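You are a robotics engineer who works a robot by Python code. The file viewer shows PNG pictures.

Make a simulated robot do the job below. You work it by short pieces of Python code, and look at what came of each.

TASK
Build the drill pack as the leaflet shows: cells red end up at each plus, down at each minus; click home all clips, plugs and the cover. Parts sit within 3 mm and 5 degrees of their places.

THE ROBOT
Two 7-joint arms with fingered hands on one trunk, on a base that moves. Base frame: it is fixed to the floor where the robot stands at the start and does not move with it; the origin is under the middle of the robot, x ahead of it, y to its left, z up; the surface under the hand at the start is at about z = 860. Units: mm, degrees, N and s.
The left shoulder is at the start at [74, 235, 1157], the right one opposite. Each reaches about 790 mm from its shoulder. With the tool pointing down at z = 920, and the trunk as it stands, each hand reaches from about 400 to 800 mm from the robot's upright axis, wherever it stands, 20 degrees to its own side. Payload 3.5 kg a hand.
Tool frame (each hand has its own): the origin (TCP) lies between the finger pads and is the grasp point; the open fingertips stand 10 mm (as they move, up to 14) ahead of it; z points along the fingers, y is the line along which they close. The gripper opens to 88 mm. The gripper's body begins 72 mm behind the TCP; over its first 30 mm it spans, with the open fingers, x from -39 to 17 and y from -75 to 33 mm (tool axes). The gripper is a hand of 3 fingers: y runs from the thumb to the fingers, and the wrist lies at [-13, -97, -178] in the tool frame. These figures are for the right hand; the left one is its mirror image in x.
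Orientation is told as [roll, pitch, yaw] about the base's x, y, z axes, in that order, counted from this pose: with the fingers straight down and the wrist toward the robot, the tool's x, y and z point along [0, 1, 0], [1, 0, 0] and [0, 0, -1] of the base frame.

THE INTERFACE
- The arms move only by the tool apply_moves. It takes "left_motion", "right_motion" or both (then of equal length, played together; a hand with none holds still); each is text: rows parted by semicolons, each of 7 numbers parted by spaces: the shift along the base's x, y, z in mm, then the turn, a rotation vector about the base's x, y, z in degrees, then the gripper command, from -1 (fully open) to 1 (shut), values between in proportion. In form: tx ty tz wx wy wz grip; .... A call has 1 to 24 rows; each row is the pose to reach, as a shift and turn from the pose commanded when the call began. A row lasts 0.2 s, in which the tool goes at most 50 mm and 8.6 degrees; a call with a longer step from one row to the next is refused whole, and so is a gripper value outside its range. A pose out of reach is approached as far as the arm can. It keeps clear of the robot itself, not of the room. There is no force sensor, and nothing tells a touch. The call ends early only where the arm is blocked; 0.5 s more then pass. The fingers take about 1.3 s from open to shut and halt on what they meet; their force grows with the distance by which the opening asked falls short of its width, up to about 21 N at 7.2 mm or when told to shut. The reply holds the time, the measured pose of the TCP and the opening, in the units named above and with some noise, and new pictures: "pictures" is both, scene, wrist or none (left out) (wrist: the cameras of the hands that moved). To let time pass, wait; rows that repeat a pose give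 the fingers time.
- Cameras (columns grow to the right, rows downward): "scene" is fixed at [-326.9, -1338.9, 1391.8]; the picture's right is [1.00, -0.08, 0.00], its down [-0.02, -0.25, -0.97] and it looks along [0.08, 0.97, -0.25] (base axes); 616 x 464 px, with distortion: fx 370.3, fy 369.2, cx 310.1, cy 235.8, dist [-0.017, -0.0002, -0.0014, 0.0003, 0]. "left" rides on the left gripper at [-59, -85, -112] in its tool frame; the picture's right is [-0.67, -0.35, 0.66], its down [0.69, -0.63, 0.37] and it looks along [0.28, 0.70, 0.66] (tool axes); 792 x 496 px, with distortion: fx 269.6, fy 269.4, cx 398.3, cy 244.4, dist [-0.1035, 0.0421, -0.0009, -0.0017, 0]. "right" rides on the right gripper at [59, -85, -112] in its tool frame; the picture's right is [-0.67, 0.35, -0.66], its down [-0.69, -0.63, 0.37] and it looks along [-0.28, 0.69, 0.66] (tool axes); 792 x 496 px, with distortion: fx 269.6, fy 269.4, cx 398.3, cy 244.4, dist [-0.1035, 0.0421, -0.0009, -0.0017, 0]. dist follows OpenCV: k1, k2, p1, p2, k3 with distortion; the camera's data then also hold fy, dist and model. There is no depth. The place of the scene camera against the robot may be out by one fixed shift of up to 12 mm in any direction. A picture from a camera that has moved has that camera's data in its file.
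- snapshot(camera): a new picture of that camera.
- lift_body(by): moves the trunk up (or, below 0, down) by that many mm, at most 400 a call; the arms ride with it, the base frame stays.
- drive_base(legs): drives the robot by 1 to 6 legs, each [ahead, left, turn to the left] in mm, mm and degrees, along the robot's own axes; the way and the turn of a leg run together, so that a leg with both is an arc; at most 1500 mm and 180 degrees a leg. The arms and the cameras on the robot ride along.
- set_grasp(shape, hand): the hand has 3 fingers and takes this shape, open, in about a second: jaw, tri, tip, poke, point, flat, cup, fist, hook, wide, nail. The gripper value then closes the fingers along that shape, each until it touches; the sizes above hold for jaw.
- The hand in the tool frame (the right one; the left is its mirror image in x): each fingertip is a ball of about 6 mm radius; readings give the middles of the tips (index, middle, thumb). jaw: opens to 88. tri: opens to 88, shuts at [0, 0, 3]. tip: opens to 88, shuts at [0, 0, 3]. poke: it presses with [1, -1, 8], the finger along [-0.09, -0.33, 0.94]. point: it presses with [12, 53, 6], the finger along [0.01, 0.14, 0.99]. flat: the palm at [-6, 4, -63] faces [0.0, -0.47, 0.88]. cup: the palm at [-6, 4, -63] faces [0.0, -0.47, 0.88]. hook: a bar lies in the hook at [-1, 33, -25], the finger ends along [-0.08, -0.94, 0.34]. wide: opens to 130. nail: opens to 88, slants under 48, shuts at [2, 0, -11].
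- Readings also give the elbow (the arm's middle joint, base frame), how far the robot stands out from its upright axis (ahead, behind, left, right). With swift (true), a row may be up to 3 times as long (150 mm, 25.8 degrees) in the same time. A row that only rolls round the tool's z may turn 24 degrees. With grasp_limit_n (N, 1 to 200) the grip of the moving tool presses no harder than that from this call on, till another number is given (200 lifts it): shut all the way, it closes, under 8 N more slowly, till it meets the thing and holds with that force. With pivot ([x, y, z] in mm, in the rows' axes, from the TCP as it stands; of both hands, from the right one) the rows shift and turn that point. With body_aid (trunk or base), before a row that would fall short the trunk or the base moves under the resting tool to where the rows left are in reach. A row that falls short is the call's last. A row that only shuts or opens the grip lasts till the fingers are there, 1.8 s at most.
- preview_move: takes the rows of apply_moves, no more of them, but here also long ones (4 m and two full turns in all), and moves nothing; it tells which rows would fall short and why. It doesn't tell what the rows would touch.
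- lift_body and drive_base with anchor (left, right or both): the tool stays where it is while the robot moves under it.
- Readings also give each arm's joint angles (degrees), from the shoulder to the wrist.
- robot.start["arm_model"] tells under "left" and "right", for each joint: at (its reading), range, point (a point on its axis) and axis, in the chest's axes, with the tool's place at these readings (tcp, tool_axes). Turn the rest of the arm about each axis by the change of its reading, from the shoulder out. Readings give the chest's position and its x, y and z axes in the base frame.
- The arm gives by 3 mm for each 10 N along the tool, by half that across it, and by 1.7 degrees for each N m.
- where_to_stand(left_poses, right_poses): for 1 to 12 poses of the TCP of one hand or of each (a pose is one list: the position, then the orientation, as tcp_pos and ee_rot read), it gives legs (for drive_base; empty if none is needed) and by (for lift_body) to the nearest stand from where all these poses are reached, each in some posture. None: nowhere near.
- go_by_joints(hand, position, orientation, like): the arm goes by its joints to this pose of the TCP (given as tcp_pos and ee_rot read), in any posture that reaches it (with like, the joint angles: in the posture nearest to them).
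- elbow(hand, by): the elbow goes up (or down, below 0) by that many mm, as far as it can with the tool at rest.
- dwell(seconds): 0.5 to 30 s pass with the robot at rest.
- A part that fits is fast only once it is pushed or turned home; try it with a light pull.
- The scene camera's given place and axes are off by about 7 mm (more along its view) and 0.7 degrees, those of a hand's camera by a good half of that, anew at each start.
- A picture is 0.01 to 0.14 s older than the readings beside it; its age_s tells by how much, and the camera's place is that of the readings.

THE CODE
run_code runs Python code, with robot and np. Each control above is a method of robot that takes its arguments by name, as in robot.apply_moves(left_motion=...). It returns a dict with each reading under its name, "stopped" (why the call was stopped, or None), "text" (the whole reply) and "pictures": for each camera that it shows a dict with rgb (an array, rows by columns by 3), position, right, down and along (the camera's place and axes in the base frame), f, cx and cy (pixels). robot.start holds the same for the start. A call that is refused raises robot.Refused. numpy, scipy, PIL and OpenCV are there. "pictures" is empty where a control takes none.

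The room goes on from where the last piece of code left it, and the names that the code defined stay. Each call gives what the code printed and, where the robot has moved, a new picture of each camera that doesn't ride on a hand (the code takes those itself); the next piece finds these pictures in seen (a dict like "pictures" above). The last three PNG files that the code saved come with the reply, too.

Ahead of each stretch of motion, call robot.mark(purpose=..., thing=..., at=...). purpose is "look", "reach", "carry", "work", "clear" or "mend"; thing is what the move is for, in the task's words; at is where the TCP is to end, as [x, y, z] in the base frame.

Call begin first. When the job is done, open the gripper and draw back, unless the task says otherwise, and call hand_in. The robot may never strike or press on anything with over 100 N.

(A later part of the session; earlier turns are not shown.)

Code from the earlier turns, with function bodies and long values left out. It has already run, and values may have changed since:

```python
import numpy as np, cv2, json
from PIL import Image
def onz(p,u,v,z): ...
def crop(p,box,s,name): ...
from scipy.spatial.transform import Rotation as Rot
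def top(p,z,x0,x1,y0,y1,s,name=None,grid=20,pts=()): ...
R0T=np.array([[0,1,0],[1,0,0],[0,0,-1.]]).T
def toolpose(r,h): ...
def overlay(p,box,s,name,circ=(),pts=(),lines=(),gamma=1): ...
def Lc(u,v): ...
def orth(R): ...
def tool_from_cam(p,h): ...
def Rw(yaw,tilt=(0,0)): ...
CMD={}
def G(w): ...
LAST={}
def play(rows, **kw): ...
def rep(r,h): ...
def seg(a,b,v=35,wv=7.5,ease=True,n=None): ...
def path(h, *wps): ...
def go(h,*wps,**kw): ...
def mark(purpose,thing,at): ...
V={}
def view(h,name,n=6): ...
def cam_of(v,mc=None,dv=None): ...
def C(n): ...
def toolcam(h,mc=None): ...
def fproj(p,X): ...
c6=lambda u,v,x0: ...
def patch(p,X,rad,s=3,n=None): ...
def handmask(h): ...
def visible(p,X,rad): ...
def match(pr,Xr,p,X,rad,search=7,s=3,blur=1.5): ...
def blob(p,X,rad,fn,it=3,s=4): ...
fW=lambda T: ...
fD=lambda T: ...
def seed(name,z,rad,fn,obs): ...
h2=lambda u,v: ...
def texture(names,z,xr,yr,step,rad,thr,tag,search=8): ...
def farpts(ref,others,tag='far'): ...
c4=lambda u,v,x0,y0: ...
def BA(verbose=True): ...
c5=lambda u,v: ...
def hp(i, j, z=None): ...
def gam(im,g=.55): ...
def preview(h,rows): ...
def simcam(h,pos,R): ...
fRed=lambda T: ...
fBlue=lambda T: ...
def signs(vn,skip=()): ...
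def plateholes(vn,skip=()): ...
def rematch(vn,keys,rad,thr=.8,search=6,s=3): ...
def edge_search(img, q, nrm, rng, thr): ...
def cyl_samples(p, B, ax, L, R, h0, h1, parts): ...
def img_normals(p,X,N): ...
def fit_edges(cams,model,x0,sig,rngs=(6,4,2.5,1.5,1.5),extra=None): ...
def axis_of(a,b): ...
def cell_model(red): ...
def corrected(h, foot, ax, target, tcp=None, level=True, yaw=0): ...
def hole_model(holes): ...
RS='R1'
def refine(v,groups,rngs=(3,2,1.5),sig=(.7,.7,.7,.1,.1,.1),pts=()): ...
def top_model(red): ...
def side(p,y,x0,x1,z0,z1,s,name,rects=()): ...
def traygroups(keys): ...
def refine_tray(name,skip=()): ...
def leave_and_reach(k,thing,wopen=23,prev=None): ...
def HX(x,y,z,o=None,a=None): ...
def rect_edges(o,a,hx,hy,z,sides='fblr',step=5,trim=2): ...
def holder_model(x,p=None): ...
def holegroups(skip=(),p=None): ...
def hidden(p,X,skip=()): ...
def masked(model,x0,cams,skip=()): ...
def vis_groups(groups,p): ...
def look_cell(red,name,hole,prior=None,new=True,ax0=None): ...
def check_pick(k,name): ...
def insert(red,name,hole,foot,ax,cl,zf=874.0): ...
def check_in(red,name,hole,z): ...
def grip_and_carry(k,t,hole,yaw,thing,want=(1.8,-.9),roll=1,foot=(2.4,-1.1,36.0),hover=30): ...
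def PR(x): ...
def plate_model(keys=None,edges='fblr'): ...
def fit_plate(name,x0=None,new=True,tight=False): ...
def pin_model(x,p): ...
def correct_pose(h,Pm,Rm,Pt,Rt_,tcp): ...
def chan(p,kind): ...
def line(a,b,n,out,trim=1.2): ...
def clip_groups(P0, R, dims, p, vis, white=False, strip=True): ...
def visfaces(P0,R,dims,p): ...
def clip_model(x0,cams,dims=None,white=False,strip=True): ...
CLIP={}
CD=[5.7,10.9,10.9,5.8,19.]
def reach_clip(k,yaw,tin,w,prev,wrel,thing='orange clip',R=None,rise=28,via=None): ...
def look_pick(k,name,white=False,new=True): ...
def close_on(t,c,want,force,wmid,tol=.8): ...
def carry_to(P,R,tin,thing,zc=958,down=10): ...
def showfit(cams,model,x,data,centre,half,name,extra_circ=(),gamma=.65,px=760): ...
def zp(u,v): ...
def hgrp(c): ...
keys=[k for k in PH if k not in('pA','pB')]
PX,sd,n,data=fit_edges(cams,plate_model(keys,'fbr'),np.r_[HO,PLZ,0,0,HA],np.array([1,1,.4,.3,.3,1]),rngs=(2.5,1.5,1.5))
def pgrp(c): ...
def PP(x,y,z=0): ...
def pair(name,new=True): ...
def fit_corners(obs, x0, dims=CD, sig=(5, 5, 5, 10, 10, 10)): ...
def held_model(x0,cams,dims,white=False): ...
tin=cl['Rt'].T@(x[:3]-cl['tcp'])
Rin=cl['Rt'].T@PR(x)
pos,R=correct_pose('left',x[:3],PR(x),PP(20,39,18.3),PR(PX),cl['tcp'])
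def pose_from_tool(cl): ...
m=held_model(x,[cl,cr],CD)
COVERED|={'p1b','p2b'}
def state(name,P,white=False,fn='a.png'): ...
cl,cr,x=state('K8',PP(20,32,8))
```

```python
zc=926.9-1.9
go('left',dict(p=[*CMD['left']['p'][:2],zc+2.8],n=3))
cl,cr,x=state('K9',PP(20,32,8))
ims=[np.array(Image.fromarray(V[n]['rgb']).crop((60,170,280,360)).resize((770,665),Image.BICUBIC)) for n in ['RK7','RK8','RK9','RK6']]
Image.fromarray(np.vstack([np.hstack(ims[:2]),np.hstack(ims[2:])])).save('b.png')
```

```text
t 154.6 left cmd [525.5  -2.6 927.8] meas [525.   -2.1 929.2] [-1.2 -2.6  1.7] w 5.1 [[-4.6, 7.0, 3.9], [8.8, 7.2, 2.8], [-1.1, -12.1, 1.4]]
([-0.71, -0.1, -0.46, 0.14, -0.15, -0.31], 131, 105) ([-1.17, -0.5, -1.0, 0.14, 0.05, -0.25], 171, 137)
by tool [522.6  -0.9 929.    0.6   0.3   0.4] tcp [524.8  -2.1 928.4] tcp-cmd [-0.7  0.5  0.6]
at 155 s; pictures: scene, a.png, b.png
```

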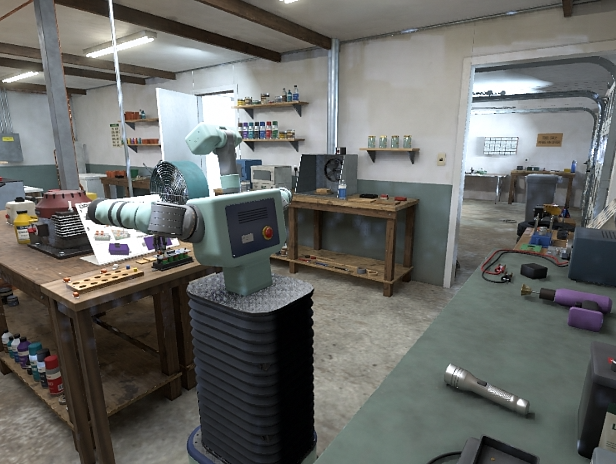

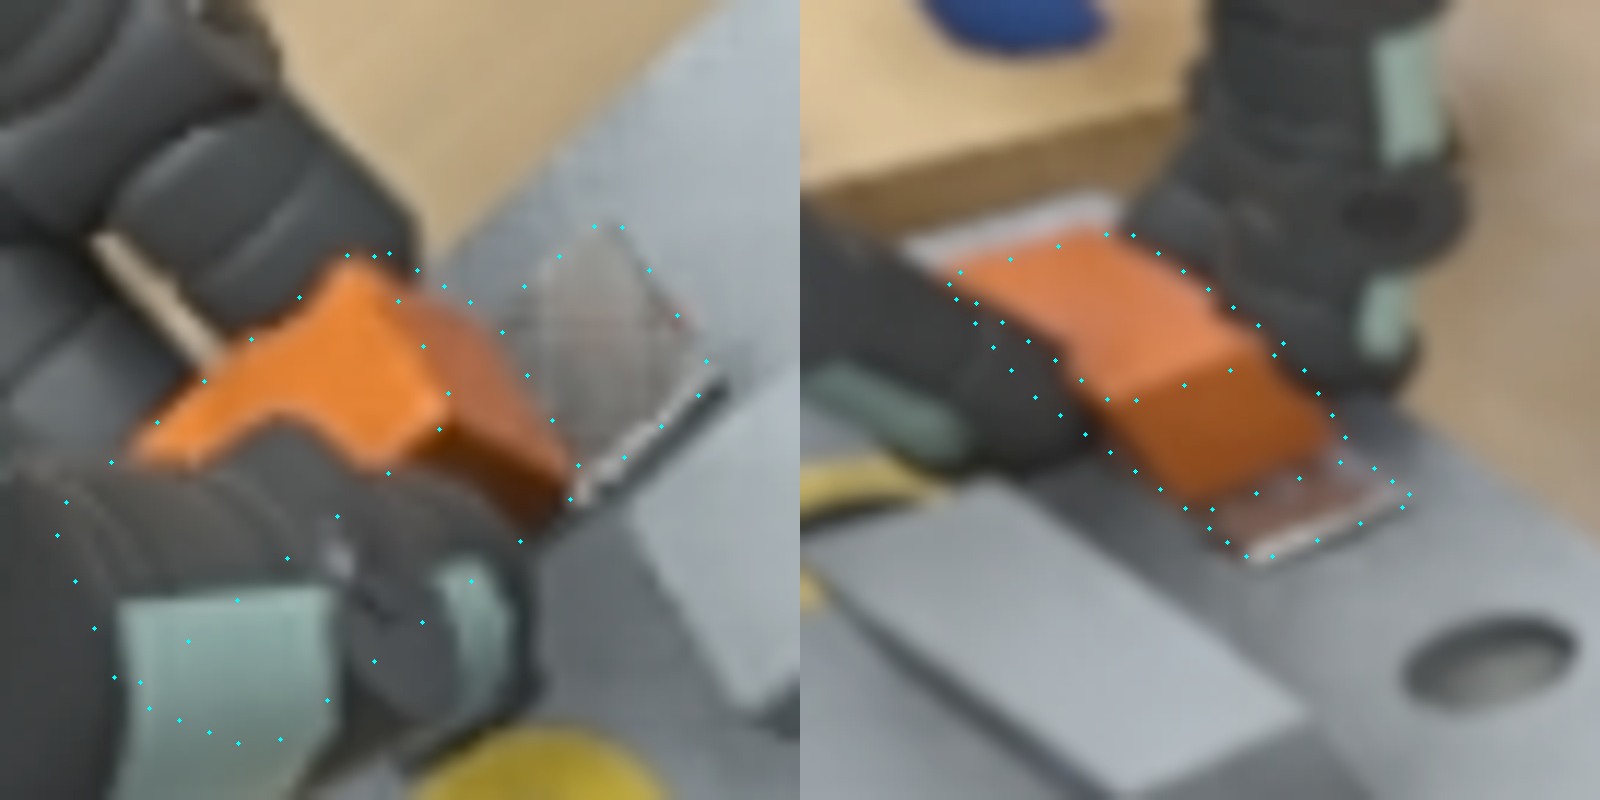

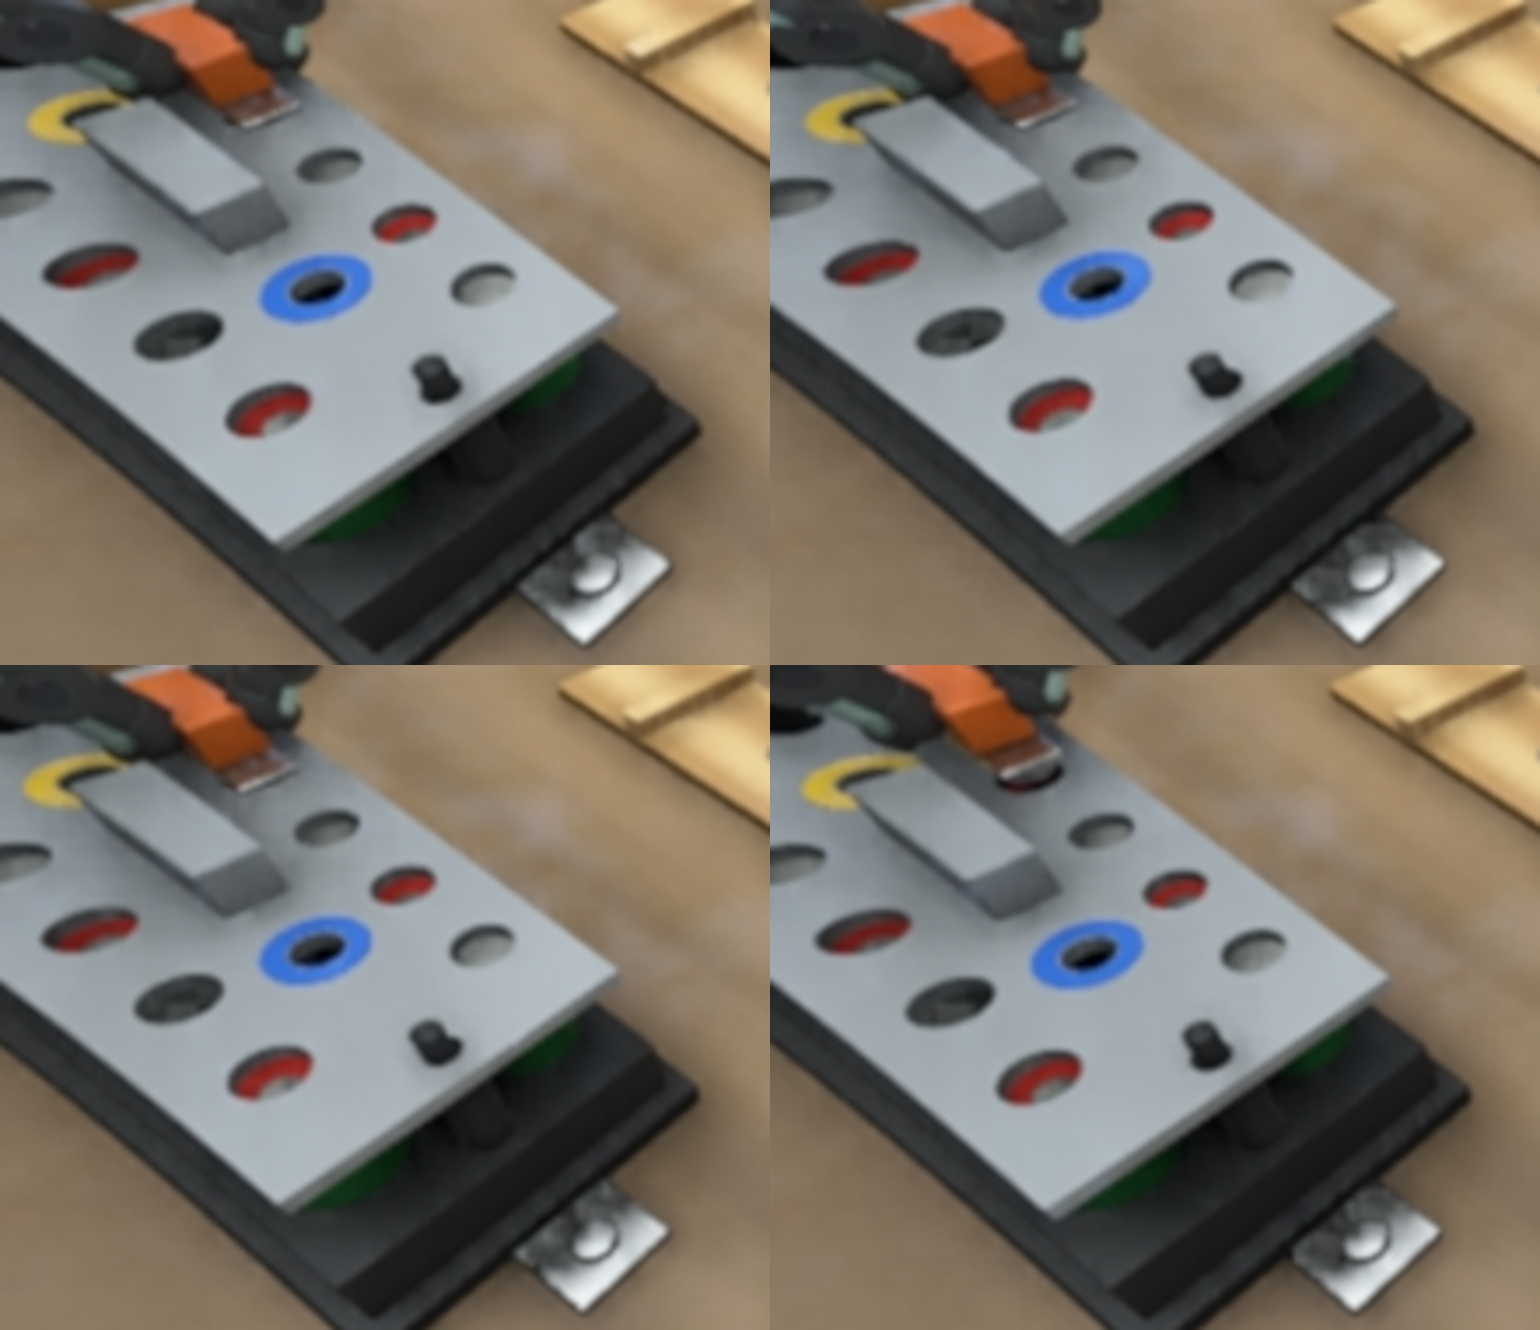

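```python
go('left',dict(d=[0,0,2.2],n=1))
view('left','K10',5);view('right','RK10',5)
def both(name,show=None):
    p=V[name];q=V['R'+name];q['tool']=V[RS]['tool'];q['dv']=V['RK1']['dv'].copy();p['dv']=np.array([-.3,1,.3,0,0,0.])
    # right view: tie to holder and the fixed wooden rest
    pts=[]
    for X,rad in REST:
        u,sc=match(C('RK1'),X,cam_of(q),X,rad,4,3)
        if sc>.8: pts.append((X,u))
    refine(q,hgrp(cam_of(q)),rngs=(2,1.5),pts=pts);cr=cam_of(q)
    ks=[k for k in keys if k not in COVERED]
    px_,sd,n,data=fit_edges([cr],plate_model(ks,'fbr'),PX,np.array([1,1,1.5,1,1,1]),rngs=(3,2,1.5))
    refine(p,plate_model(ks,'fbr')(px_,None),sig=(1,1.2,1,.1,.1,.1));cl=cam_of(p)
    print(name,'plate',(px_-PX).round(2).tolist(),n,'tcp',cl['tcp'],'rel plate z %.2f'%(PR(px_).T@(cl['tcp']-px_[:3]))[2])
    return cl,cr,px_
c=C('RK1');REST=[(onz(c,*zz),8) for zz in [(847/3-.5,120+228/3-.5,866),(668/3,120+172/3,866),(1040/3,120+295/3,866),(960/3,120+360/3,866),(230/3,120+128/3,880),(690/3,120+643/3,866)]]
for n in ['K6','K7','K8','K9','K10']: cl,cr,px_=both(n)
ims=[np.array(Image.fromarray(V[n]['rgb']).crop((80,160,160,230)).resize((800,700),Image.BICUBIC)) for n in ['RK7','RK10']]
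ims+=[np.array(Image.fromarray(V[n]['rgb']).crop((400,255,480,325)).resize((800,700),Image.BICUBIC)) for n in ['K7','K10']]
Image.fromarray(np.vstack([np.hstack(ims[:2]),np.hstack(ims[2:])])).save('b.png')
```

```text
t 155.2 left cmd [525.5  -2.6 930. ] meas [525.   -2.1 931.6] [-1.2 -2.7  1.7] w 5.1 [[-4.6, 7.0, 3.9], [8.8, 7.2, 2.8], [-1.1, -12.1, 1.4]]
K6 plate [-0.02, 0.61, -0.38, 0.13, -0.11, -0.0] (144, 137) tcp [525.   -1.  933.2] rel plate z 17.56
K7 plate [-0.33, 0.77, -0.4, 0.12, 0.3, 0.32] (143, 139) tcp [524.6  -0.7 927.8] rel plate z 12.32
K8 plate [0.03, 0.77, -0.19, 0.11, 0.42, 0.83] (144, 142) tcp [524.8  -1.  926.9] rel plate z 11.33
K9 plate [0.11, 1.29, -0.52, 0.08, -0.3, 0.69] (144, 139) tcp [524.6  -0.6 928.3] rel plate z 12.78
K10 plate [-0.18, -0.34, 2.33, 1.95, -1.02, 0.43] (79, 47) tcp [524.6  -2.2 931.2] rel plate z 11.29
at 155 s; pictures: scene, b.png
```

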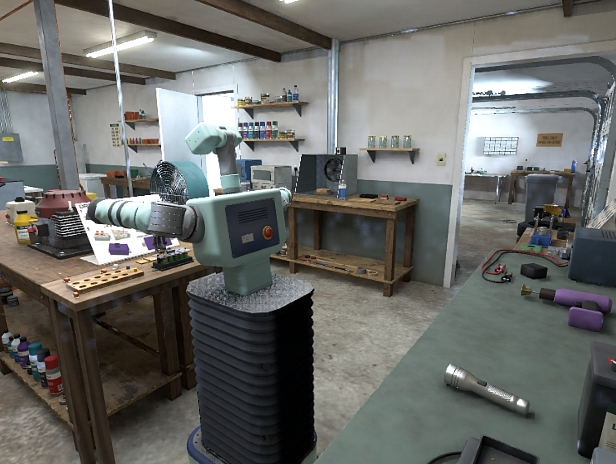

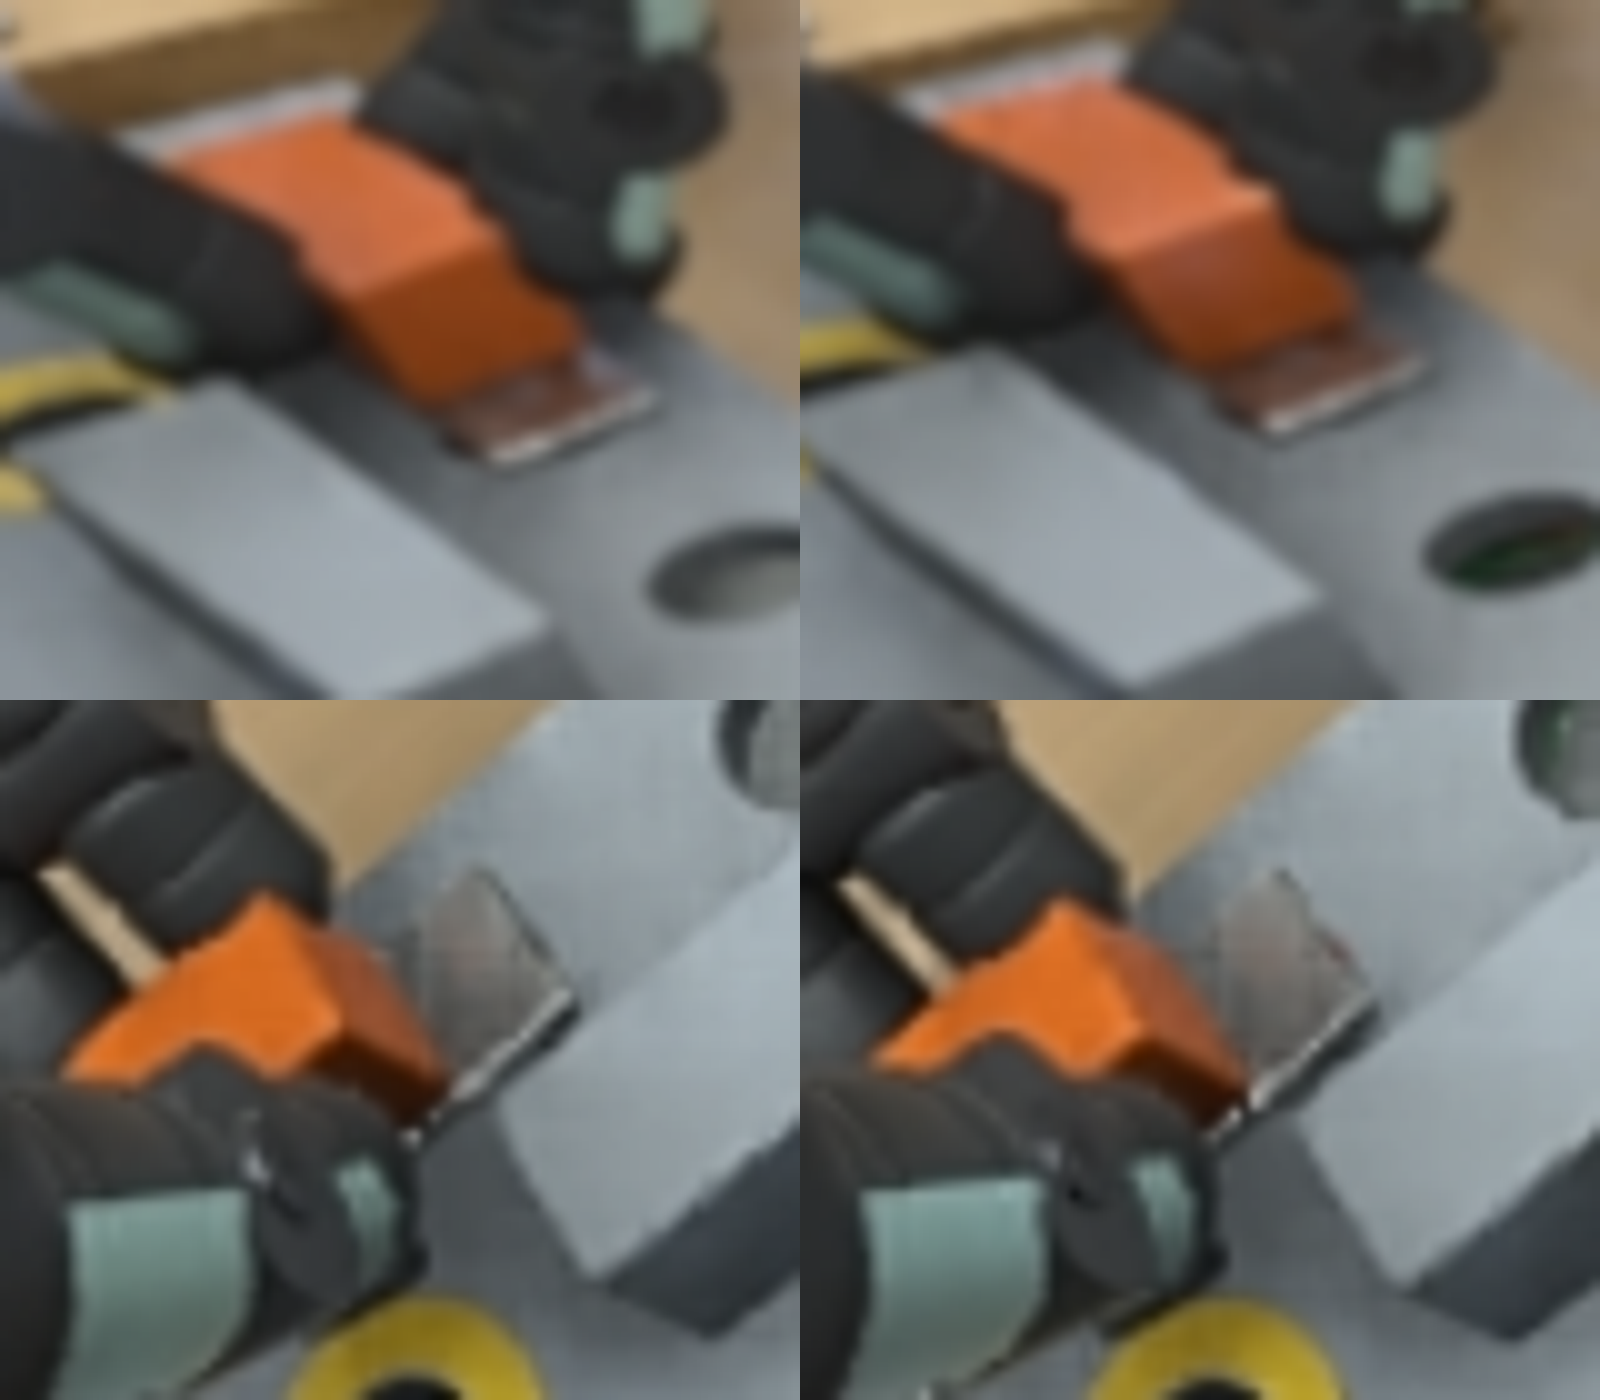

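```python
go('left',dict(d=[0,0,-4.0],n=2))
reach_clip('c1',-75.9,[1.5,-1.5,-1.3],27,'orange clip',17)
x,c,t=look_pick('c1','K11')
view('right','RK11',6)
def plate_check(name):
    q=V[name];q['tool']=V[RS]['tool'];q['dv']=V['RK1']['dv'].copy();pts=[]
    for X,rad in REST:
        u,sc=match(C('RK1'),X,cam_of(q),X,rad,4,3)
        if sc>.8: pts.append((X,u))
    refine(q,hgrp(cam_of(q)),rngs=(2,1.5),pts=pts);cr=cam_of(q)
    px_,sd,n,data=fit_edges([cr],plate_model([k for k in keys if k not in COVERED],'fbr'),PX,np.array([1,1,1.5,1,1,1]),rngs=(3,2,1.5))
    print('plate',px_.round(2).tolist(),n);return px_,cr
plate_check('RK1');px_,cr=plate_check('RK11');crop(cr,(0,120,330,400),3.5,'a.png')
```

```text
t 156.0 left cmd [525.5  -2.6 926. ] meas [525.3  -2.9 929.5] [-1.2 -2.7  1.7] w 5.1 [[-4.6, 7.0, 3.9], [8.8, 7.2, 2.8], [-1.1, -12.1, 1.4]]
t 157.8 left cmd [525.5  -2.6 954. ] meas [524.8  -2.2 956.6] [-1.4 -2.8  1.7] w 16.6 [[-6.2, 14.6, 4.0], [9.1, 13.7, 4.4], [-0.2, -14.6, 2.3]]
t 162.2 left cmd [627.9 199.6 876.3] meas [628.8 199.7 877.6] [ -0.1   0.3 -76. ] w 25.7 [[-5.4, 19.1, 3.4], [9.0, 19.5, 3.9], [-0.3, -20.2, 2.0]]
clip [627.6 202.6 878.2   0.   -0.  -75.4] (19, 14) shift [-0.6  0.4 -0.2 -0.  -0.   0.4] in tool [ 2.1 -1.9 -1.2] tcp [626.  200.3 877. ] yaw [ -0.1   0.2 -76.2]
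plate [502.72, -38.91, 915.3, 0.41, -0.01, 0.57] (138, 133)
plate [502.94, -38.54, 915.41, 0.36, 0.07, 1.17] (139, 132)
at 162 s; pictures: scene, b.png, a.png
```

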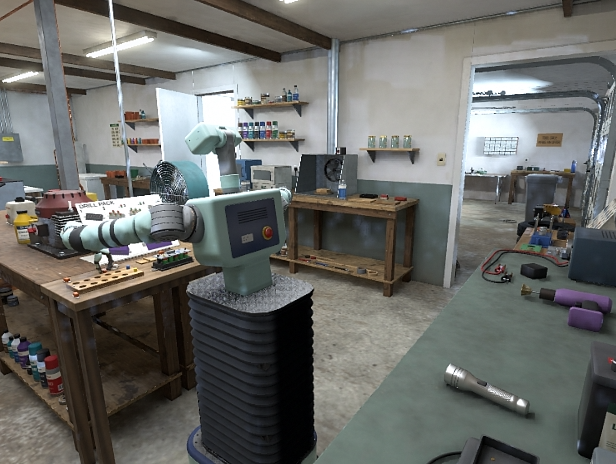

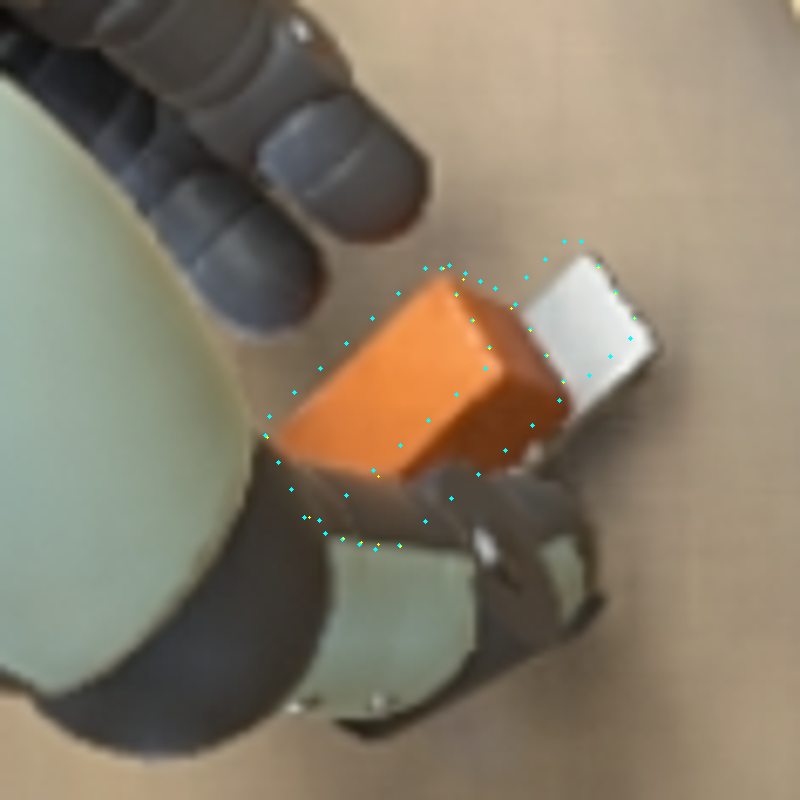

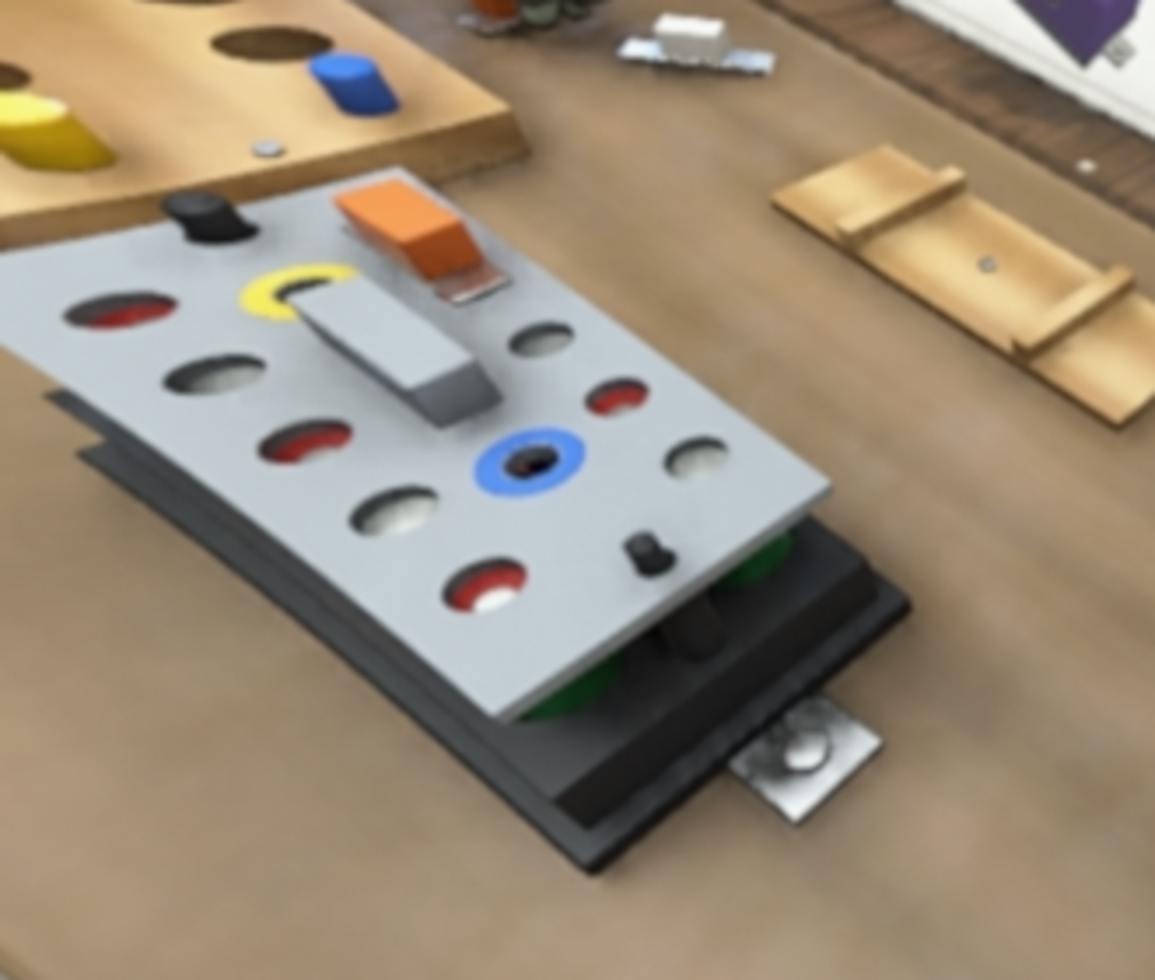

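```python
PX=PX+[.22,.37,.1,0,.05,.6]
def look_pick(k,name,white=False,new=True):
    if new: view('left',name,4)
    p=V[name];p['dv']=np.array([-.3,.6,0,0,0,0.]);c=cam_of(p);x0=CLIP[k][:6].copy();d=CD if not white else CD[:4]+[26.]
    best=None
    for sx,sy in [(0,0),(2,0),(-2,0),(0,2),(0,-2),(2,2),(-2,2),(2,-2),(-2,-2)]:
        xi=x0+[sx,sy,0,0,0,0];m=clip_model(xi,[c],d,white)
        x,sd,n,data=fit_edges([c],m,xi,np.array([2.5,2.5,.3,.01,.01,2]),rngs=(3,2,1.5))
        if best is None or n[1]>best[2][1]: best=(x,m,n,data)
    x,m,n,data=best;t=c['Rt'].T@(x[:3]-c['tcp'])
    print('clip',x,n,'shift',x-x0,'in tool',t,'tcp',c['tcp'],'yaw',Rot.from_matrix(c['Rt']@R0T.T).as_euler('xyz',degrees=True))
    showfit([c],m,x,data,x[:3]-[0,0,5],34,'b.png',px=700,gamma=.85)
    return x,c,t
x,c,t=look_pick('c1','K11',new=False)
assert np.linalg.norm(t-[2,-3.5,-1.2])<2
close_on(t,c,[1.7,-2.0,-1.5],15,21)
assert 4<LAST['r']['left_gripper_width']<14
carry_to(PP(-20,39,22),Rw(PX[5]+1,(-1,-2)),[1.5,-2.2,-.9],'orange clip')
cl,cr=pair('K12')
x0=np.r_[cl['tcp']+cl['Rt']@np.array([1.5,-2.2,-.9]),0,0,PX[5]]
showfit([cl,cr],None,None,None,x0[:3]+[0,-7,-8],24,'a.png',px=800,gamma=.8)
```

```text
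clip [627.2 204.2 878.2   0.   -0.  -75.4] (39, 32) shift [-1.1  2.  -0.1  0.   0.   0.5] in tool [ 2.1 -3.5 -1.2] tcp [626.  200.3 877. ] yaw [ -0.1   0.2 -76.2]
t 163.6 left cmd [627.9 201.  876.3] meas [628.5 201.3 878.5] [ -0.1   0.3 -76. ] w 8.6 [[-4.7, 6.6, 3.3], [9.9, 8.4, 3.2], [-0.5, -12.1, 2.7]]
t 168.0 left cmd [485.2  -2.9 935.5] meas [485.3  -3.2 936.9] [-1.  -2.   1.8] w 6.4 [[-3.5, 6.8, 2.7], [10.6, 7.6, 3.4], [-0.5, -12.1, 2.7]]
([0.78, 0.9, 0.67, 0.07, -0.08, -0.03], 135, 132) ([-0.79, -0.65, 0.34, -0.04, 0.11, -0.12], 170, 161)
at 168 s; pictures: scene, b.png, a.png
```

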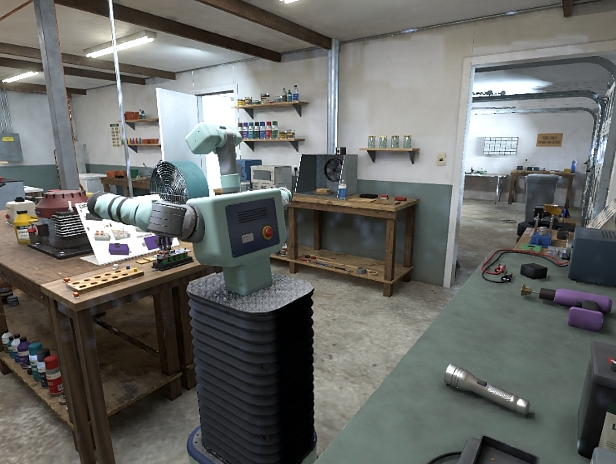

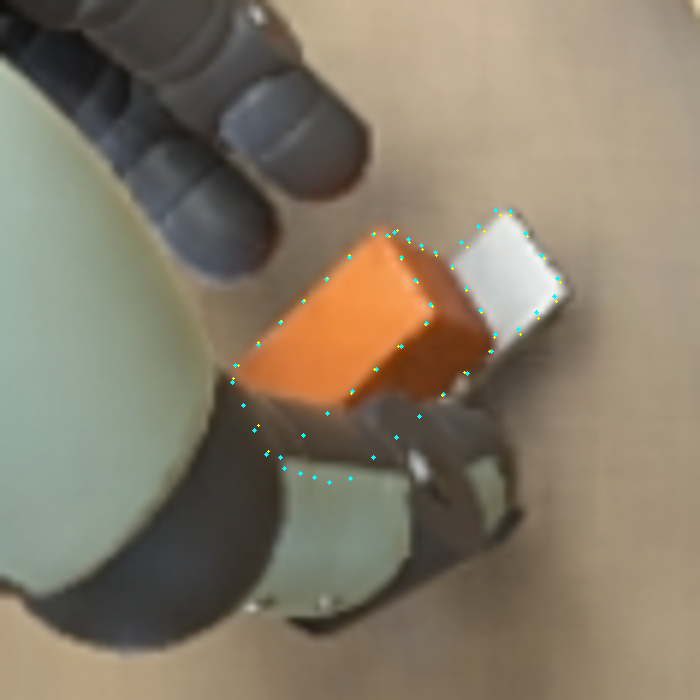

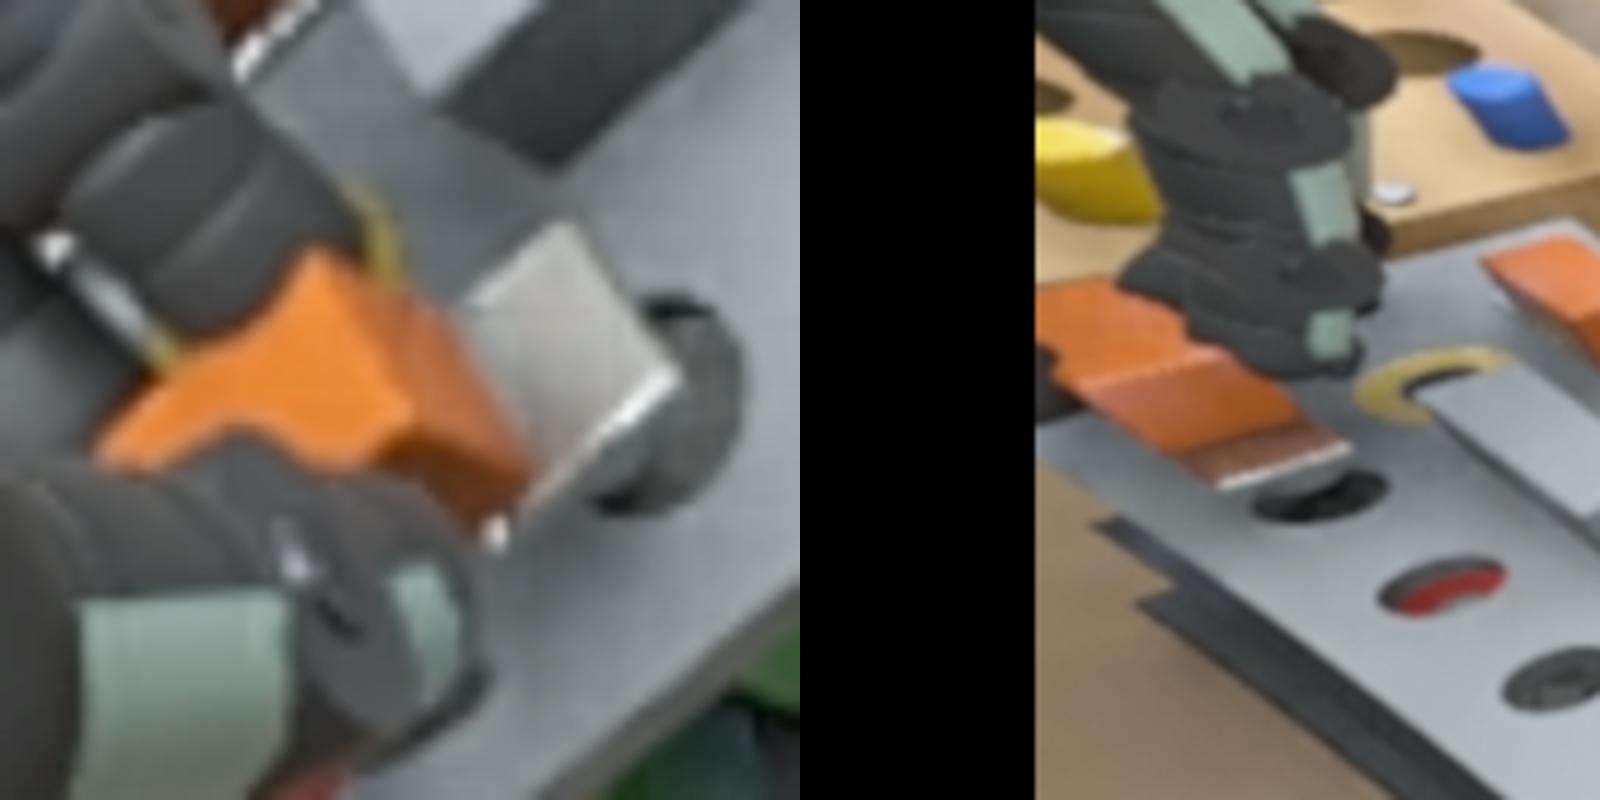

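```python
obs=[(cl,(1,'t',-1),zp(318,245)),(cl,(-1,'t',-1),zp(415,415)),(cl,(-1,'b',-1),zp(535,470)),(cl,(-1,'s',-1),zp(678,370)),(cl,(1,'s',-1),zp(565,215)),(cl,(1,'t',1),zp(88,455)),
(cr,(-1,'t',-1),zp(1076,385)),(cr,(1,'t',-1),zp(1226,352)),(cr,(-1,'b',-1),zp(1180,458)),(cr,(1,'b',-1),zp(1305,420)),(cr,(-1,'s',-1),zp(1216,484)),(cr,(1,'s',-1),zp(1350,444))]
x=fit_corners(obs,x0,sig=(5,5,5,4,4,4))
m=held_model(x,[cl,cr],CD)
x2,sd,n,data=fit_edges([cl,cr],m,x,np.array([.5,.5,.5,1.5,1.5,1.5]),rngs=(1.5,1.5));print('edges',x2.round(2).tolist(),sd,n)
showfit([cl,cr],m,x2,data,x0[:3]+[0,-7,-8],24,'a.png',px=800,gamma=.8,extra_circ=[(x[:3]+PR(x)@np.array([0,-13,-17]),5,PR(x)[:,2])])
print('feet',x[:3]+PR(x)@np.array([0,0,-17]),x2[:3]+PR(x2)@np.array([0,0,-17]),'target',PP(-20,39),PX[5],'in tool',cl['Rt'].T@(x[:3]-cl['tcp']))
```

```text
corners [482.04, 0.34, 936.37, -2.23, -3.47, -0.99] [ 0.1 -0.6  0.3  0.7  1.2  0.2 -0.3 -0.1 -0.  -2.1 -6.4  4.7 -0.   1.3  1.6  0.5 -0.4 -0.6  2.  -0.8 -0.3  0.1 -0.1 -0.3]
edges [481.9, 0.5, 936.35, -0.4, -2.45, -1.21] [0.1 0.1 0.1 0.5 0.7 0.4] (38, 32)
feet [483.1  -0.3 919.4] [482.6   0.4 919.4] target [482.2  -0.6 916.1] 1.157824778325247 in tool [ 2.  -2.3 -0.2]
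at 168 s; pictures: a.png
```

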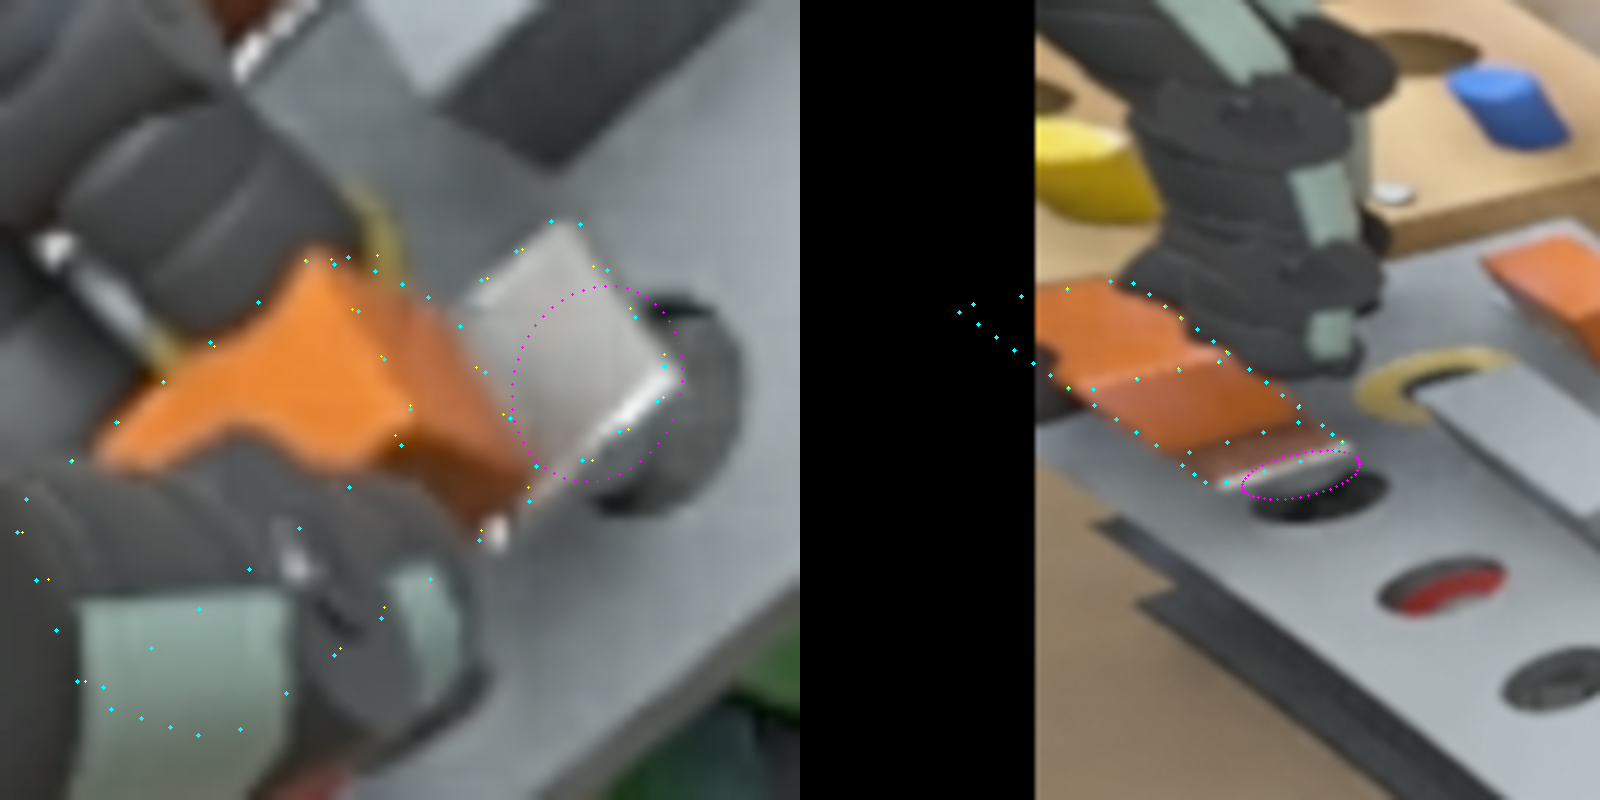

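```python
x=(x+x2)/2
tin=cl['Rt'].T@(x[:3]-cl['tcp']);Rin=cl['Rt'].T@PR(x)
pos,R=correct_pose('left',x[:3],PR(x),PP(-20,39,18.0),PR(PX),cl['tcp'])
go('left',dict(p=pos,R=R,n=2))
cl,cr,x=state('K13',PP(-20,32,10));print(x[:3]-PP(-20,39))
showfit([cl,cr],None,x,None,PP(-20,28,6),20,'b.png',px=800,gamma=.8,extra_circ=[(PP(-20,26),5.9,[0,0,1])])
```

```text
t 168.9 left cmd [485.6  -3.9 933.1] meas [485.6  -4.5 934.6] [0.6 1.3 4.5] w 6.4 [[-3.5, 6.8, 2.7], [10.6, 7.6, 3.4], [1.4, -11.5, 1.2]]
([-0.56, 1.6, 1.03, -0.01, -0.06, -0.06], 135, 123) ([-0.8, -0.69, 0.36, -0.07, 0.11, -0.12], 174, 162)
by tool [483.2  -0.4 935.1   0.    0.3   1.6] tcp [485.7  -2.3 934.9] tcp-cmd [0.1 1.6 1.8]
[ 1.   0.2 19. ]
at 169 s; pictures: scene, a.png, b.png
```

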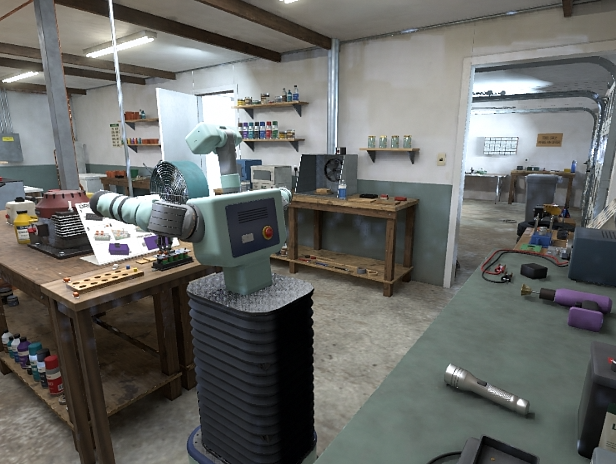

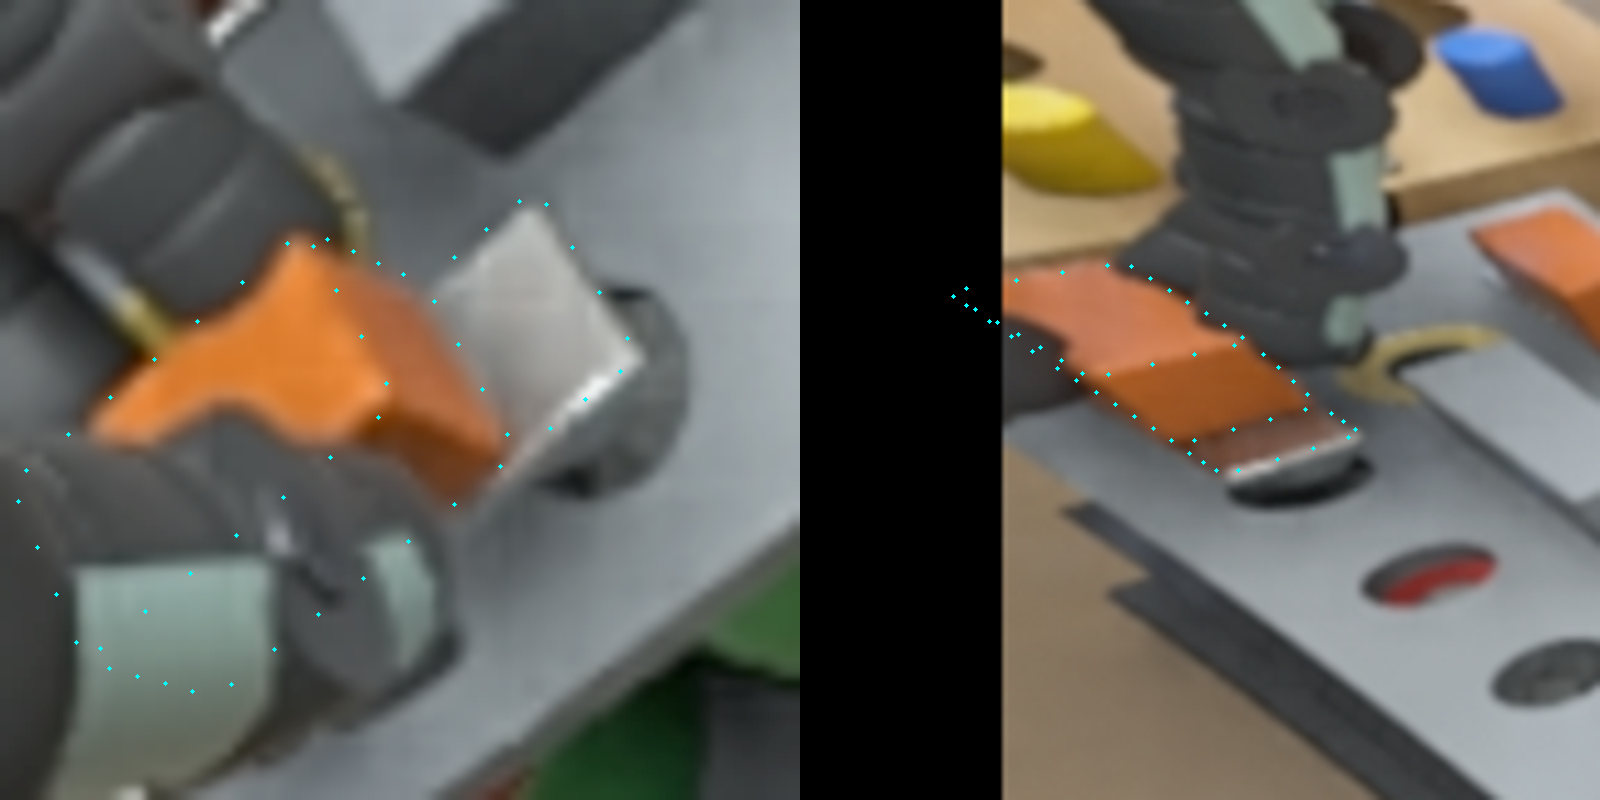

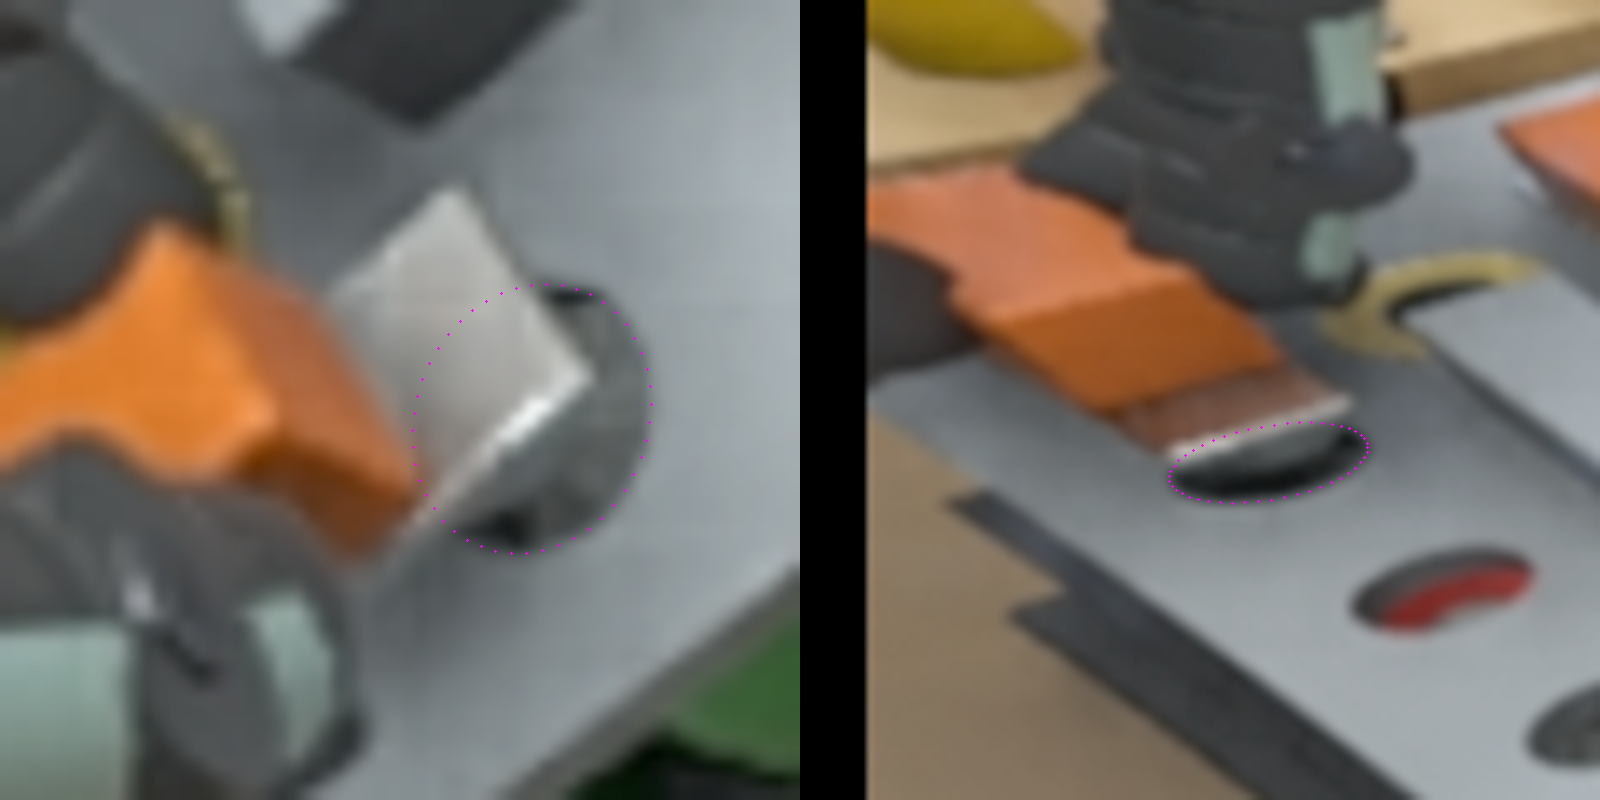

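```python
def press_and_pull(name,thing,P,depth=7,pull=3.2):
    z0=CMD['left']['p'][2]
    mark('work',thing,CMD['left']['p']-[0,0,1])
    go('left',dict(d=[0,0,-depth],n=3),grasp_limit_n=25)
    view('left',name+'p',4);view('right','R'+name+'p',4);both(name+'p')
    go('left',dict(d=[0,0,depth+pull],n=3))
    view('left',name+'u',4);view('right','R'+name+'u',4);cl,cr,px_=both(name+'u')
    ims=[]
    for n in [name,name+'p',name+'u']:
        showfit([C(n),C('R'+n)],None,None,None,P,30,'b.png',px=520,gamma=.85);ims.append(np.array(Image.open('b.png')))
    Image.fromarray(np.vstack(ims)).save('b.png')
def both(name,show=None):
    p=V[name];q=V['R'+name];q['tool']=V[RS]['tool'];q['dv']=V['RK1']['dv'].copy();p['dv']=np.array([-.3,1,.3,0,0,0.])
    pts=[]
    for X,rad in REST:
        u,sc=match(C('RK1'),X,cam_of(q),X,rad,4,3)
        if sc>.8: pts.append((X,u))
    refine(q,hgrp(cam_of(q)),rngs=(2,1.5),pts=pts);cr=cam_of(q)
    ks=[k for k in keys if k not in COVERED];best=None
    for dz in(0,1.5,3):
        px_,sd,n,data=fit_edges([cr],plate_model(ks,'fbr'),PX+[0,0,dz,0,0,0],np.array([.5,.5,2,1.5,1.5,1]),rngs=(3,2,1.5))
        if best is None or n[1]>best[1][1]: best=(px_,n)
    px_,n=best
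    refine(p,plate_model(ks,'fbr')(px_,None),sig=(1,1.2,1,.1,.1,.1));cl=cam_of(p)
    print(name,'plate',(px_-PX).round(2).tolist(),n,'tcp',cl['tcp'],'rel plate z %.2f'%(PR(px_).T@(cl['tcp']-px_[:3]))[2])
    return cl,cr,px_
go('left',dict(d=[-.8,-.1,-1],n=1),dict(d=[0,0,-5.8],n=2))
COVERED|={'p1f','p2f'}
cl,cr,x=state('K14',PP(-20,32,8));h=x[2]-PP(-20,39)[2];print('height',h)
assert h<14.3
both('K14');press_and_pull('K14','orange clip',PP(-20,30,6))
```

```text
t 169.9 left cmd [484.8  -4.  926.3] meas [483.9  -3.2 929.5] [0.5 1.2 4.6] w 6.8 [[-3.5, 6.8, 2.7], [8.8, 8.3, 3.5], [1.4, -11.5, 1.2]]
([0.91, 1.38, -0.12, 0.07, 0.17, 0.02], 117, 104) ([0.27, -0.76, 0.34, 0.01, 0.22, -0.06], 122, 94)
by tool [482.4  -0.9 929.5  -0.1   0.4   1.8] tcp [485.   -2.8 929.2] tcp-cmd [0.2 1.2 2.9]
height 13.323891926416422
K14 plate [-1.24, 0.64, -0.23, 0.2, -0.46, -0.19] (120, 114) tcp [483.9  -2.1 928.8] rel plate z 12.91
t 170.7 left cmd [484.8  -4.  919.3] meas [483.7  -3.3 927.9] [0.4 0.8 4.4] w 6.9 [[-3.7, 6.1, 2.7], [8.7, 6.7, 2.8], [1.4, -11.5, 1.2]]
K14p plate [-1.23, 0.58, -0.23, 0.18, -0.48, -0.23] (119, 111) tcp [484.1  -2.4 927.1] rel plate z 11.22
t 171.7 left cmd [484.8  -4.  929.5] meas [484.3  -4.9 931.2] [0.5 1.2 4.5] w 5.4 [[-1.4, 7.0, 2.2], [9.7, 8.2, 4.1], [1.9, -11.1, 2.4]]
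K14u plate [-1.1, 0.76, 0.42, 0.21, 1.86, -0.23] (119, 111) tcp [484.4  -2.9 930.3] rel plate z 13.09
at 172 s; pictures: scene, a.png, b.png
```

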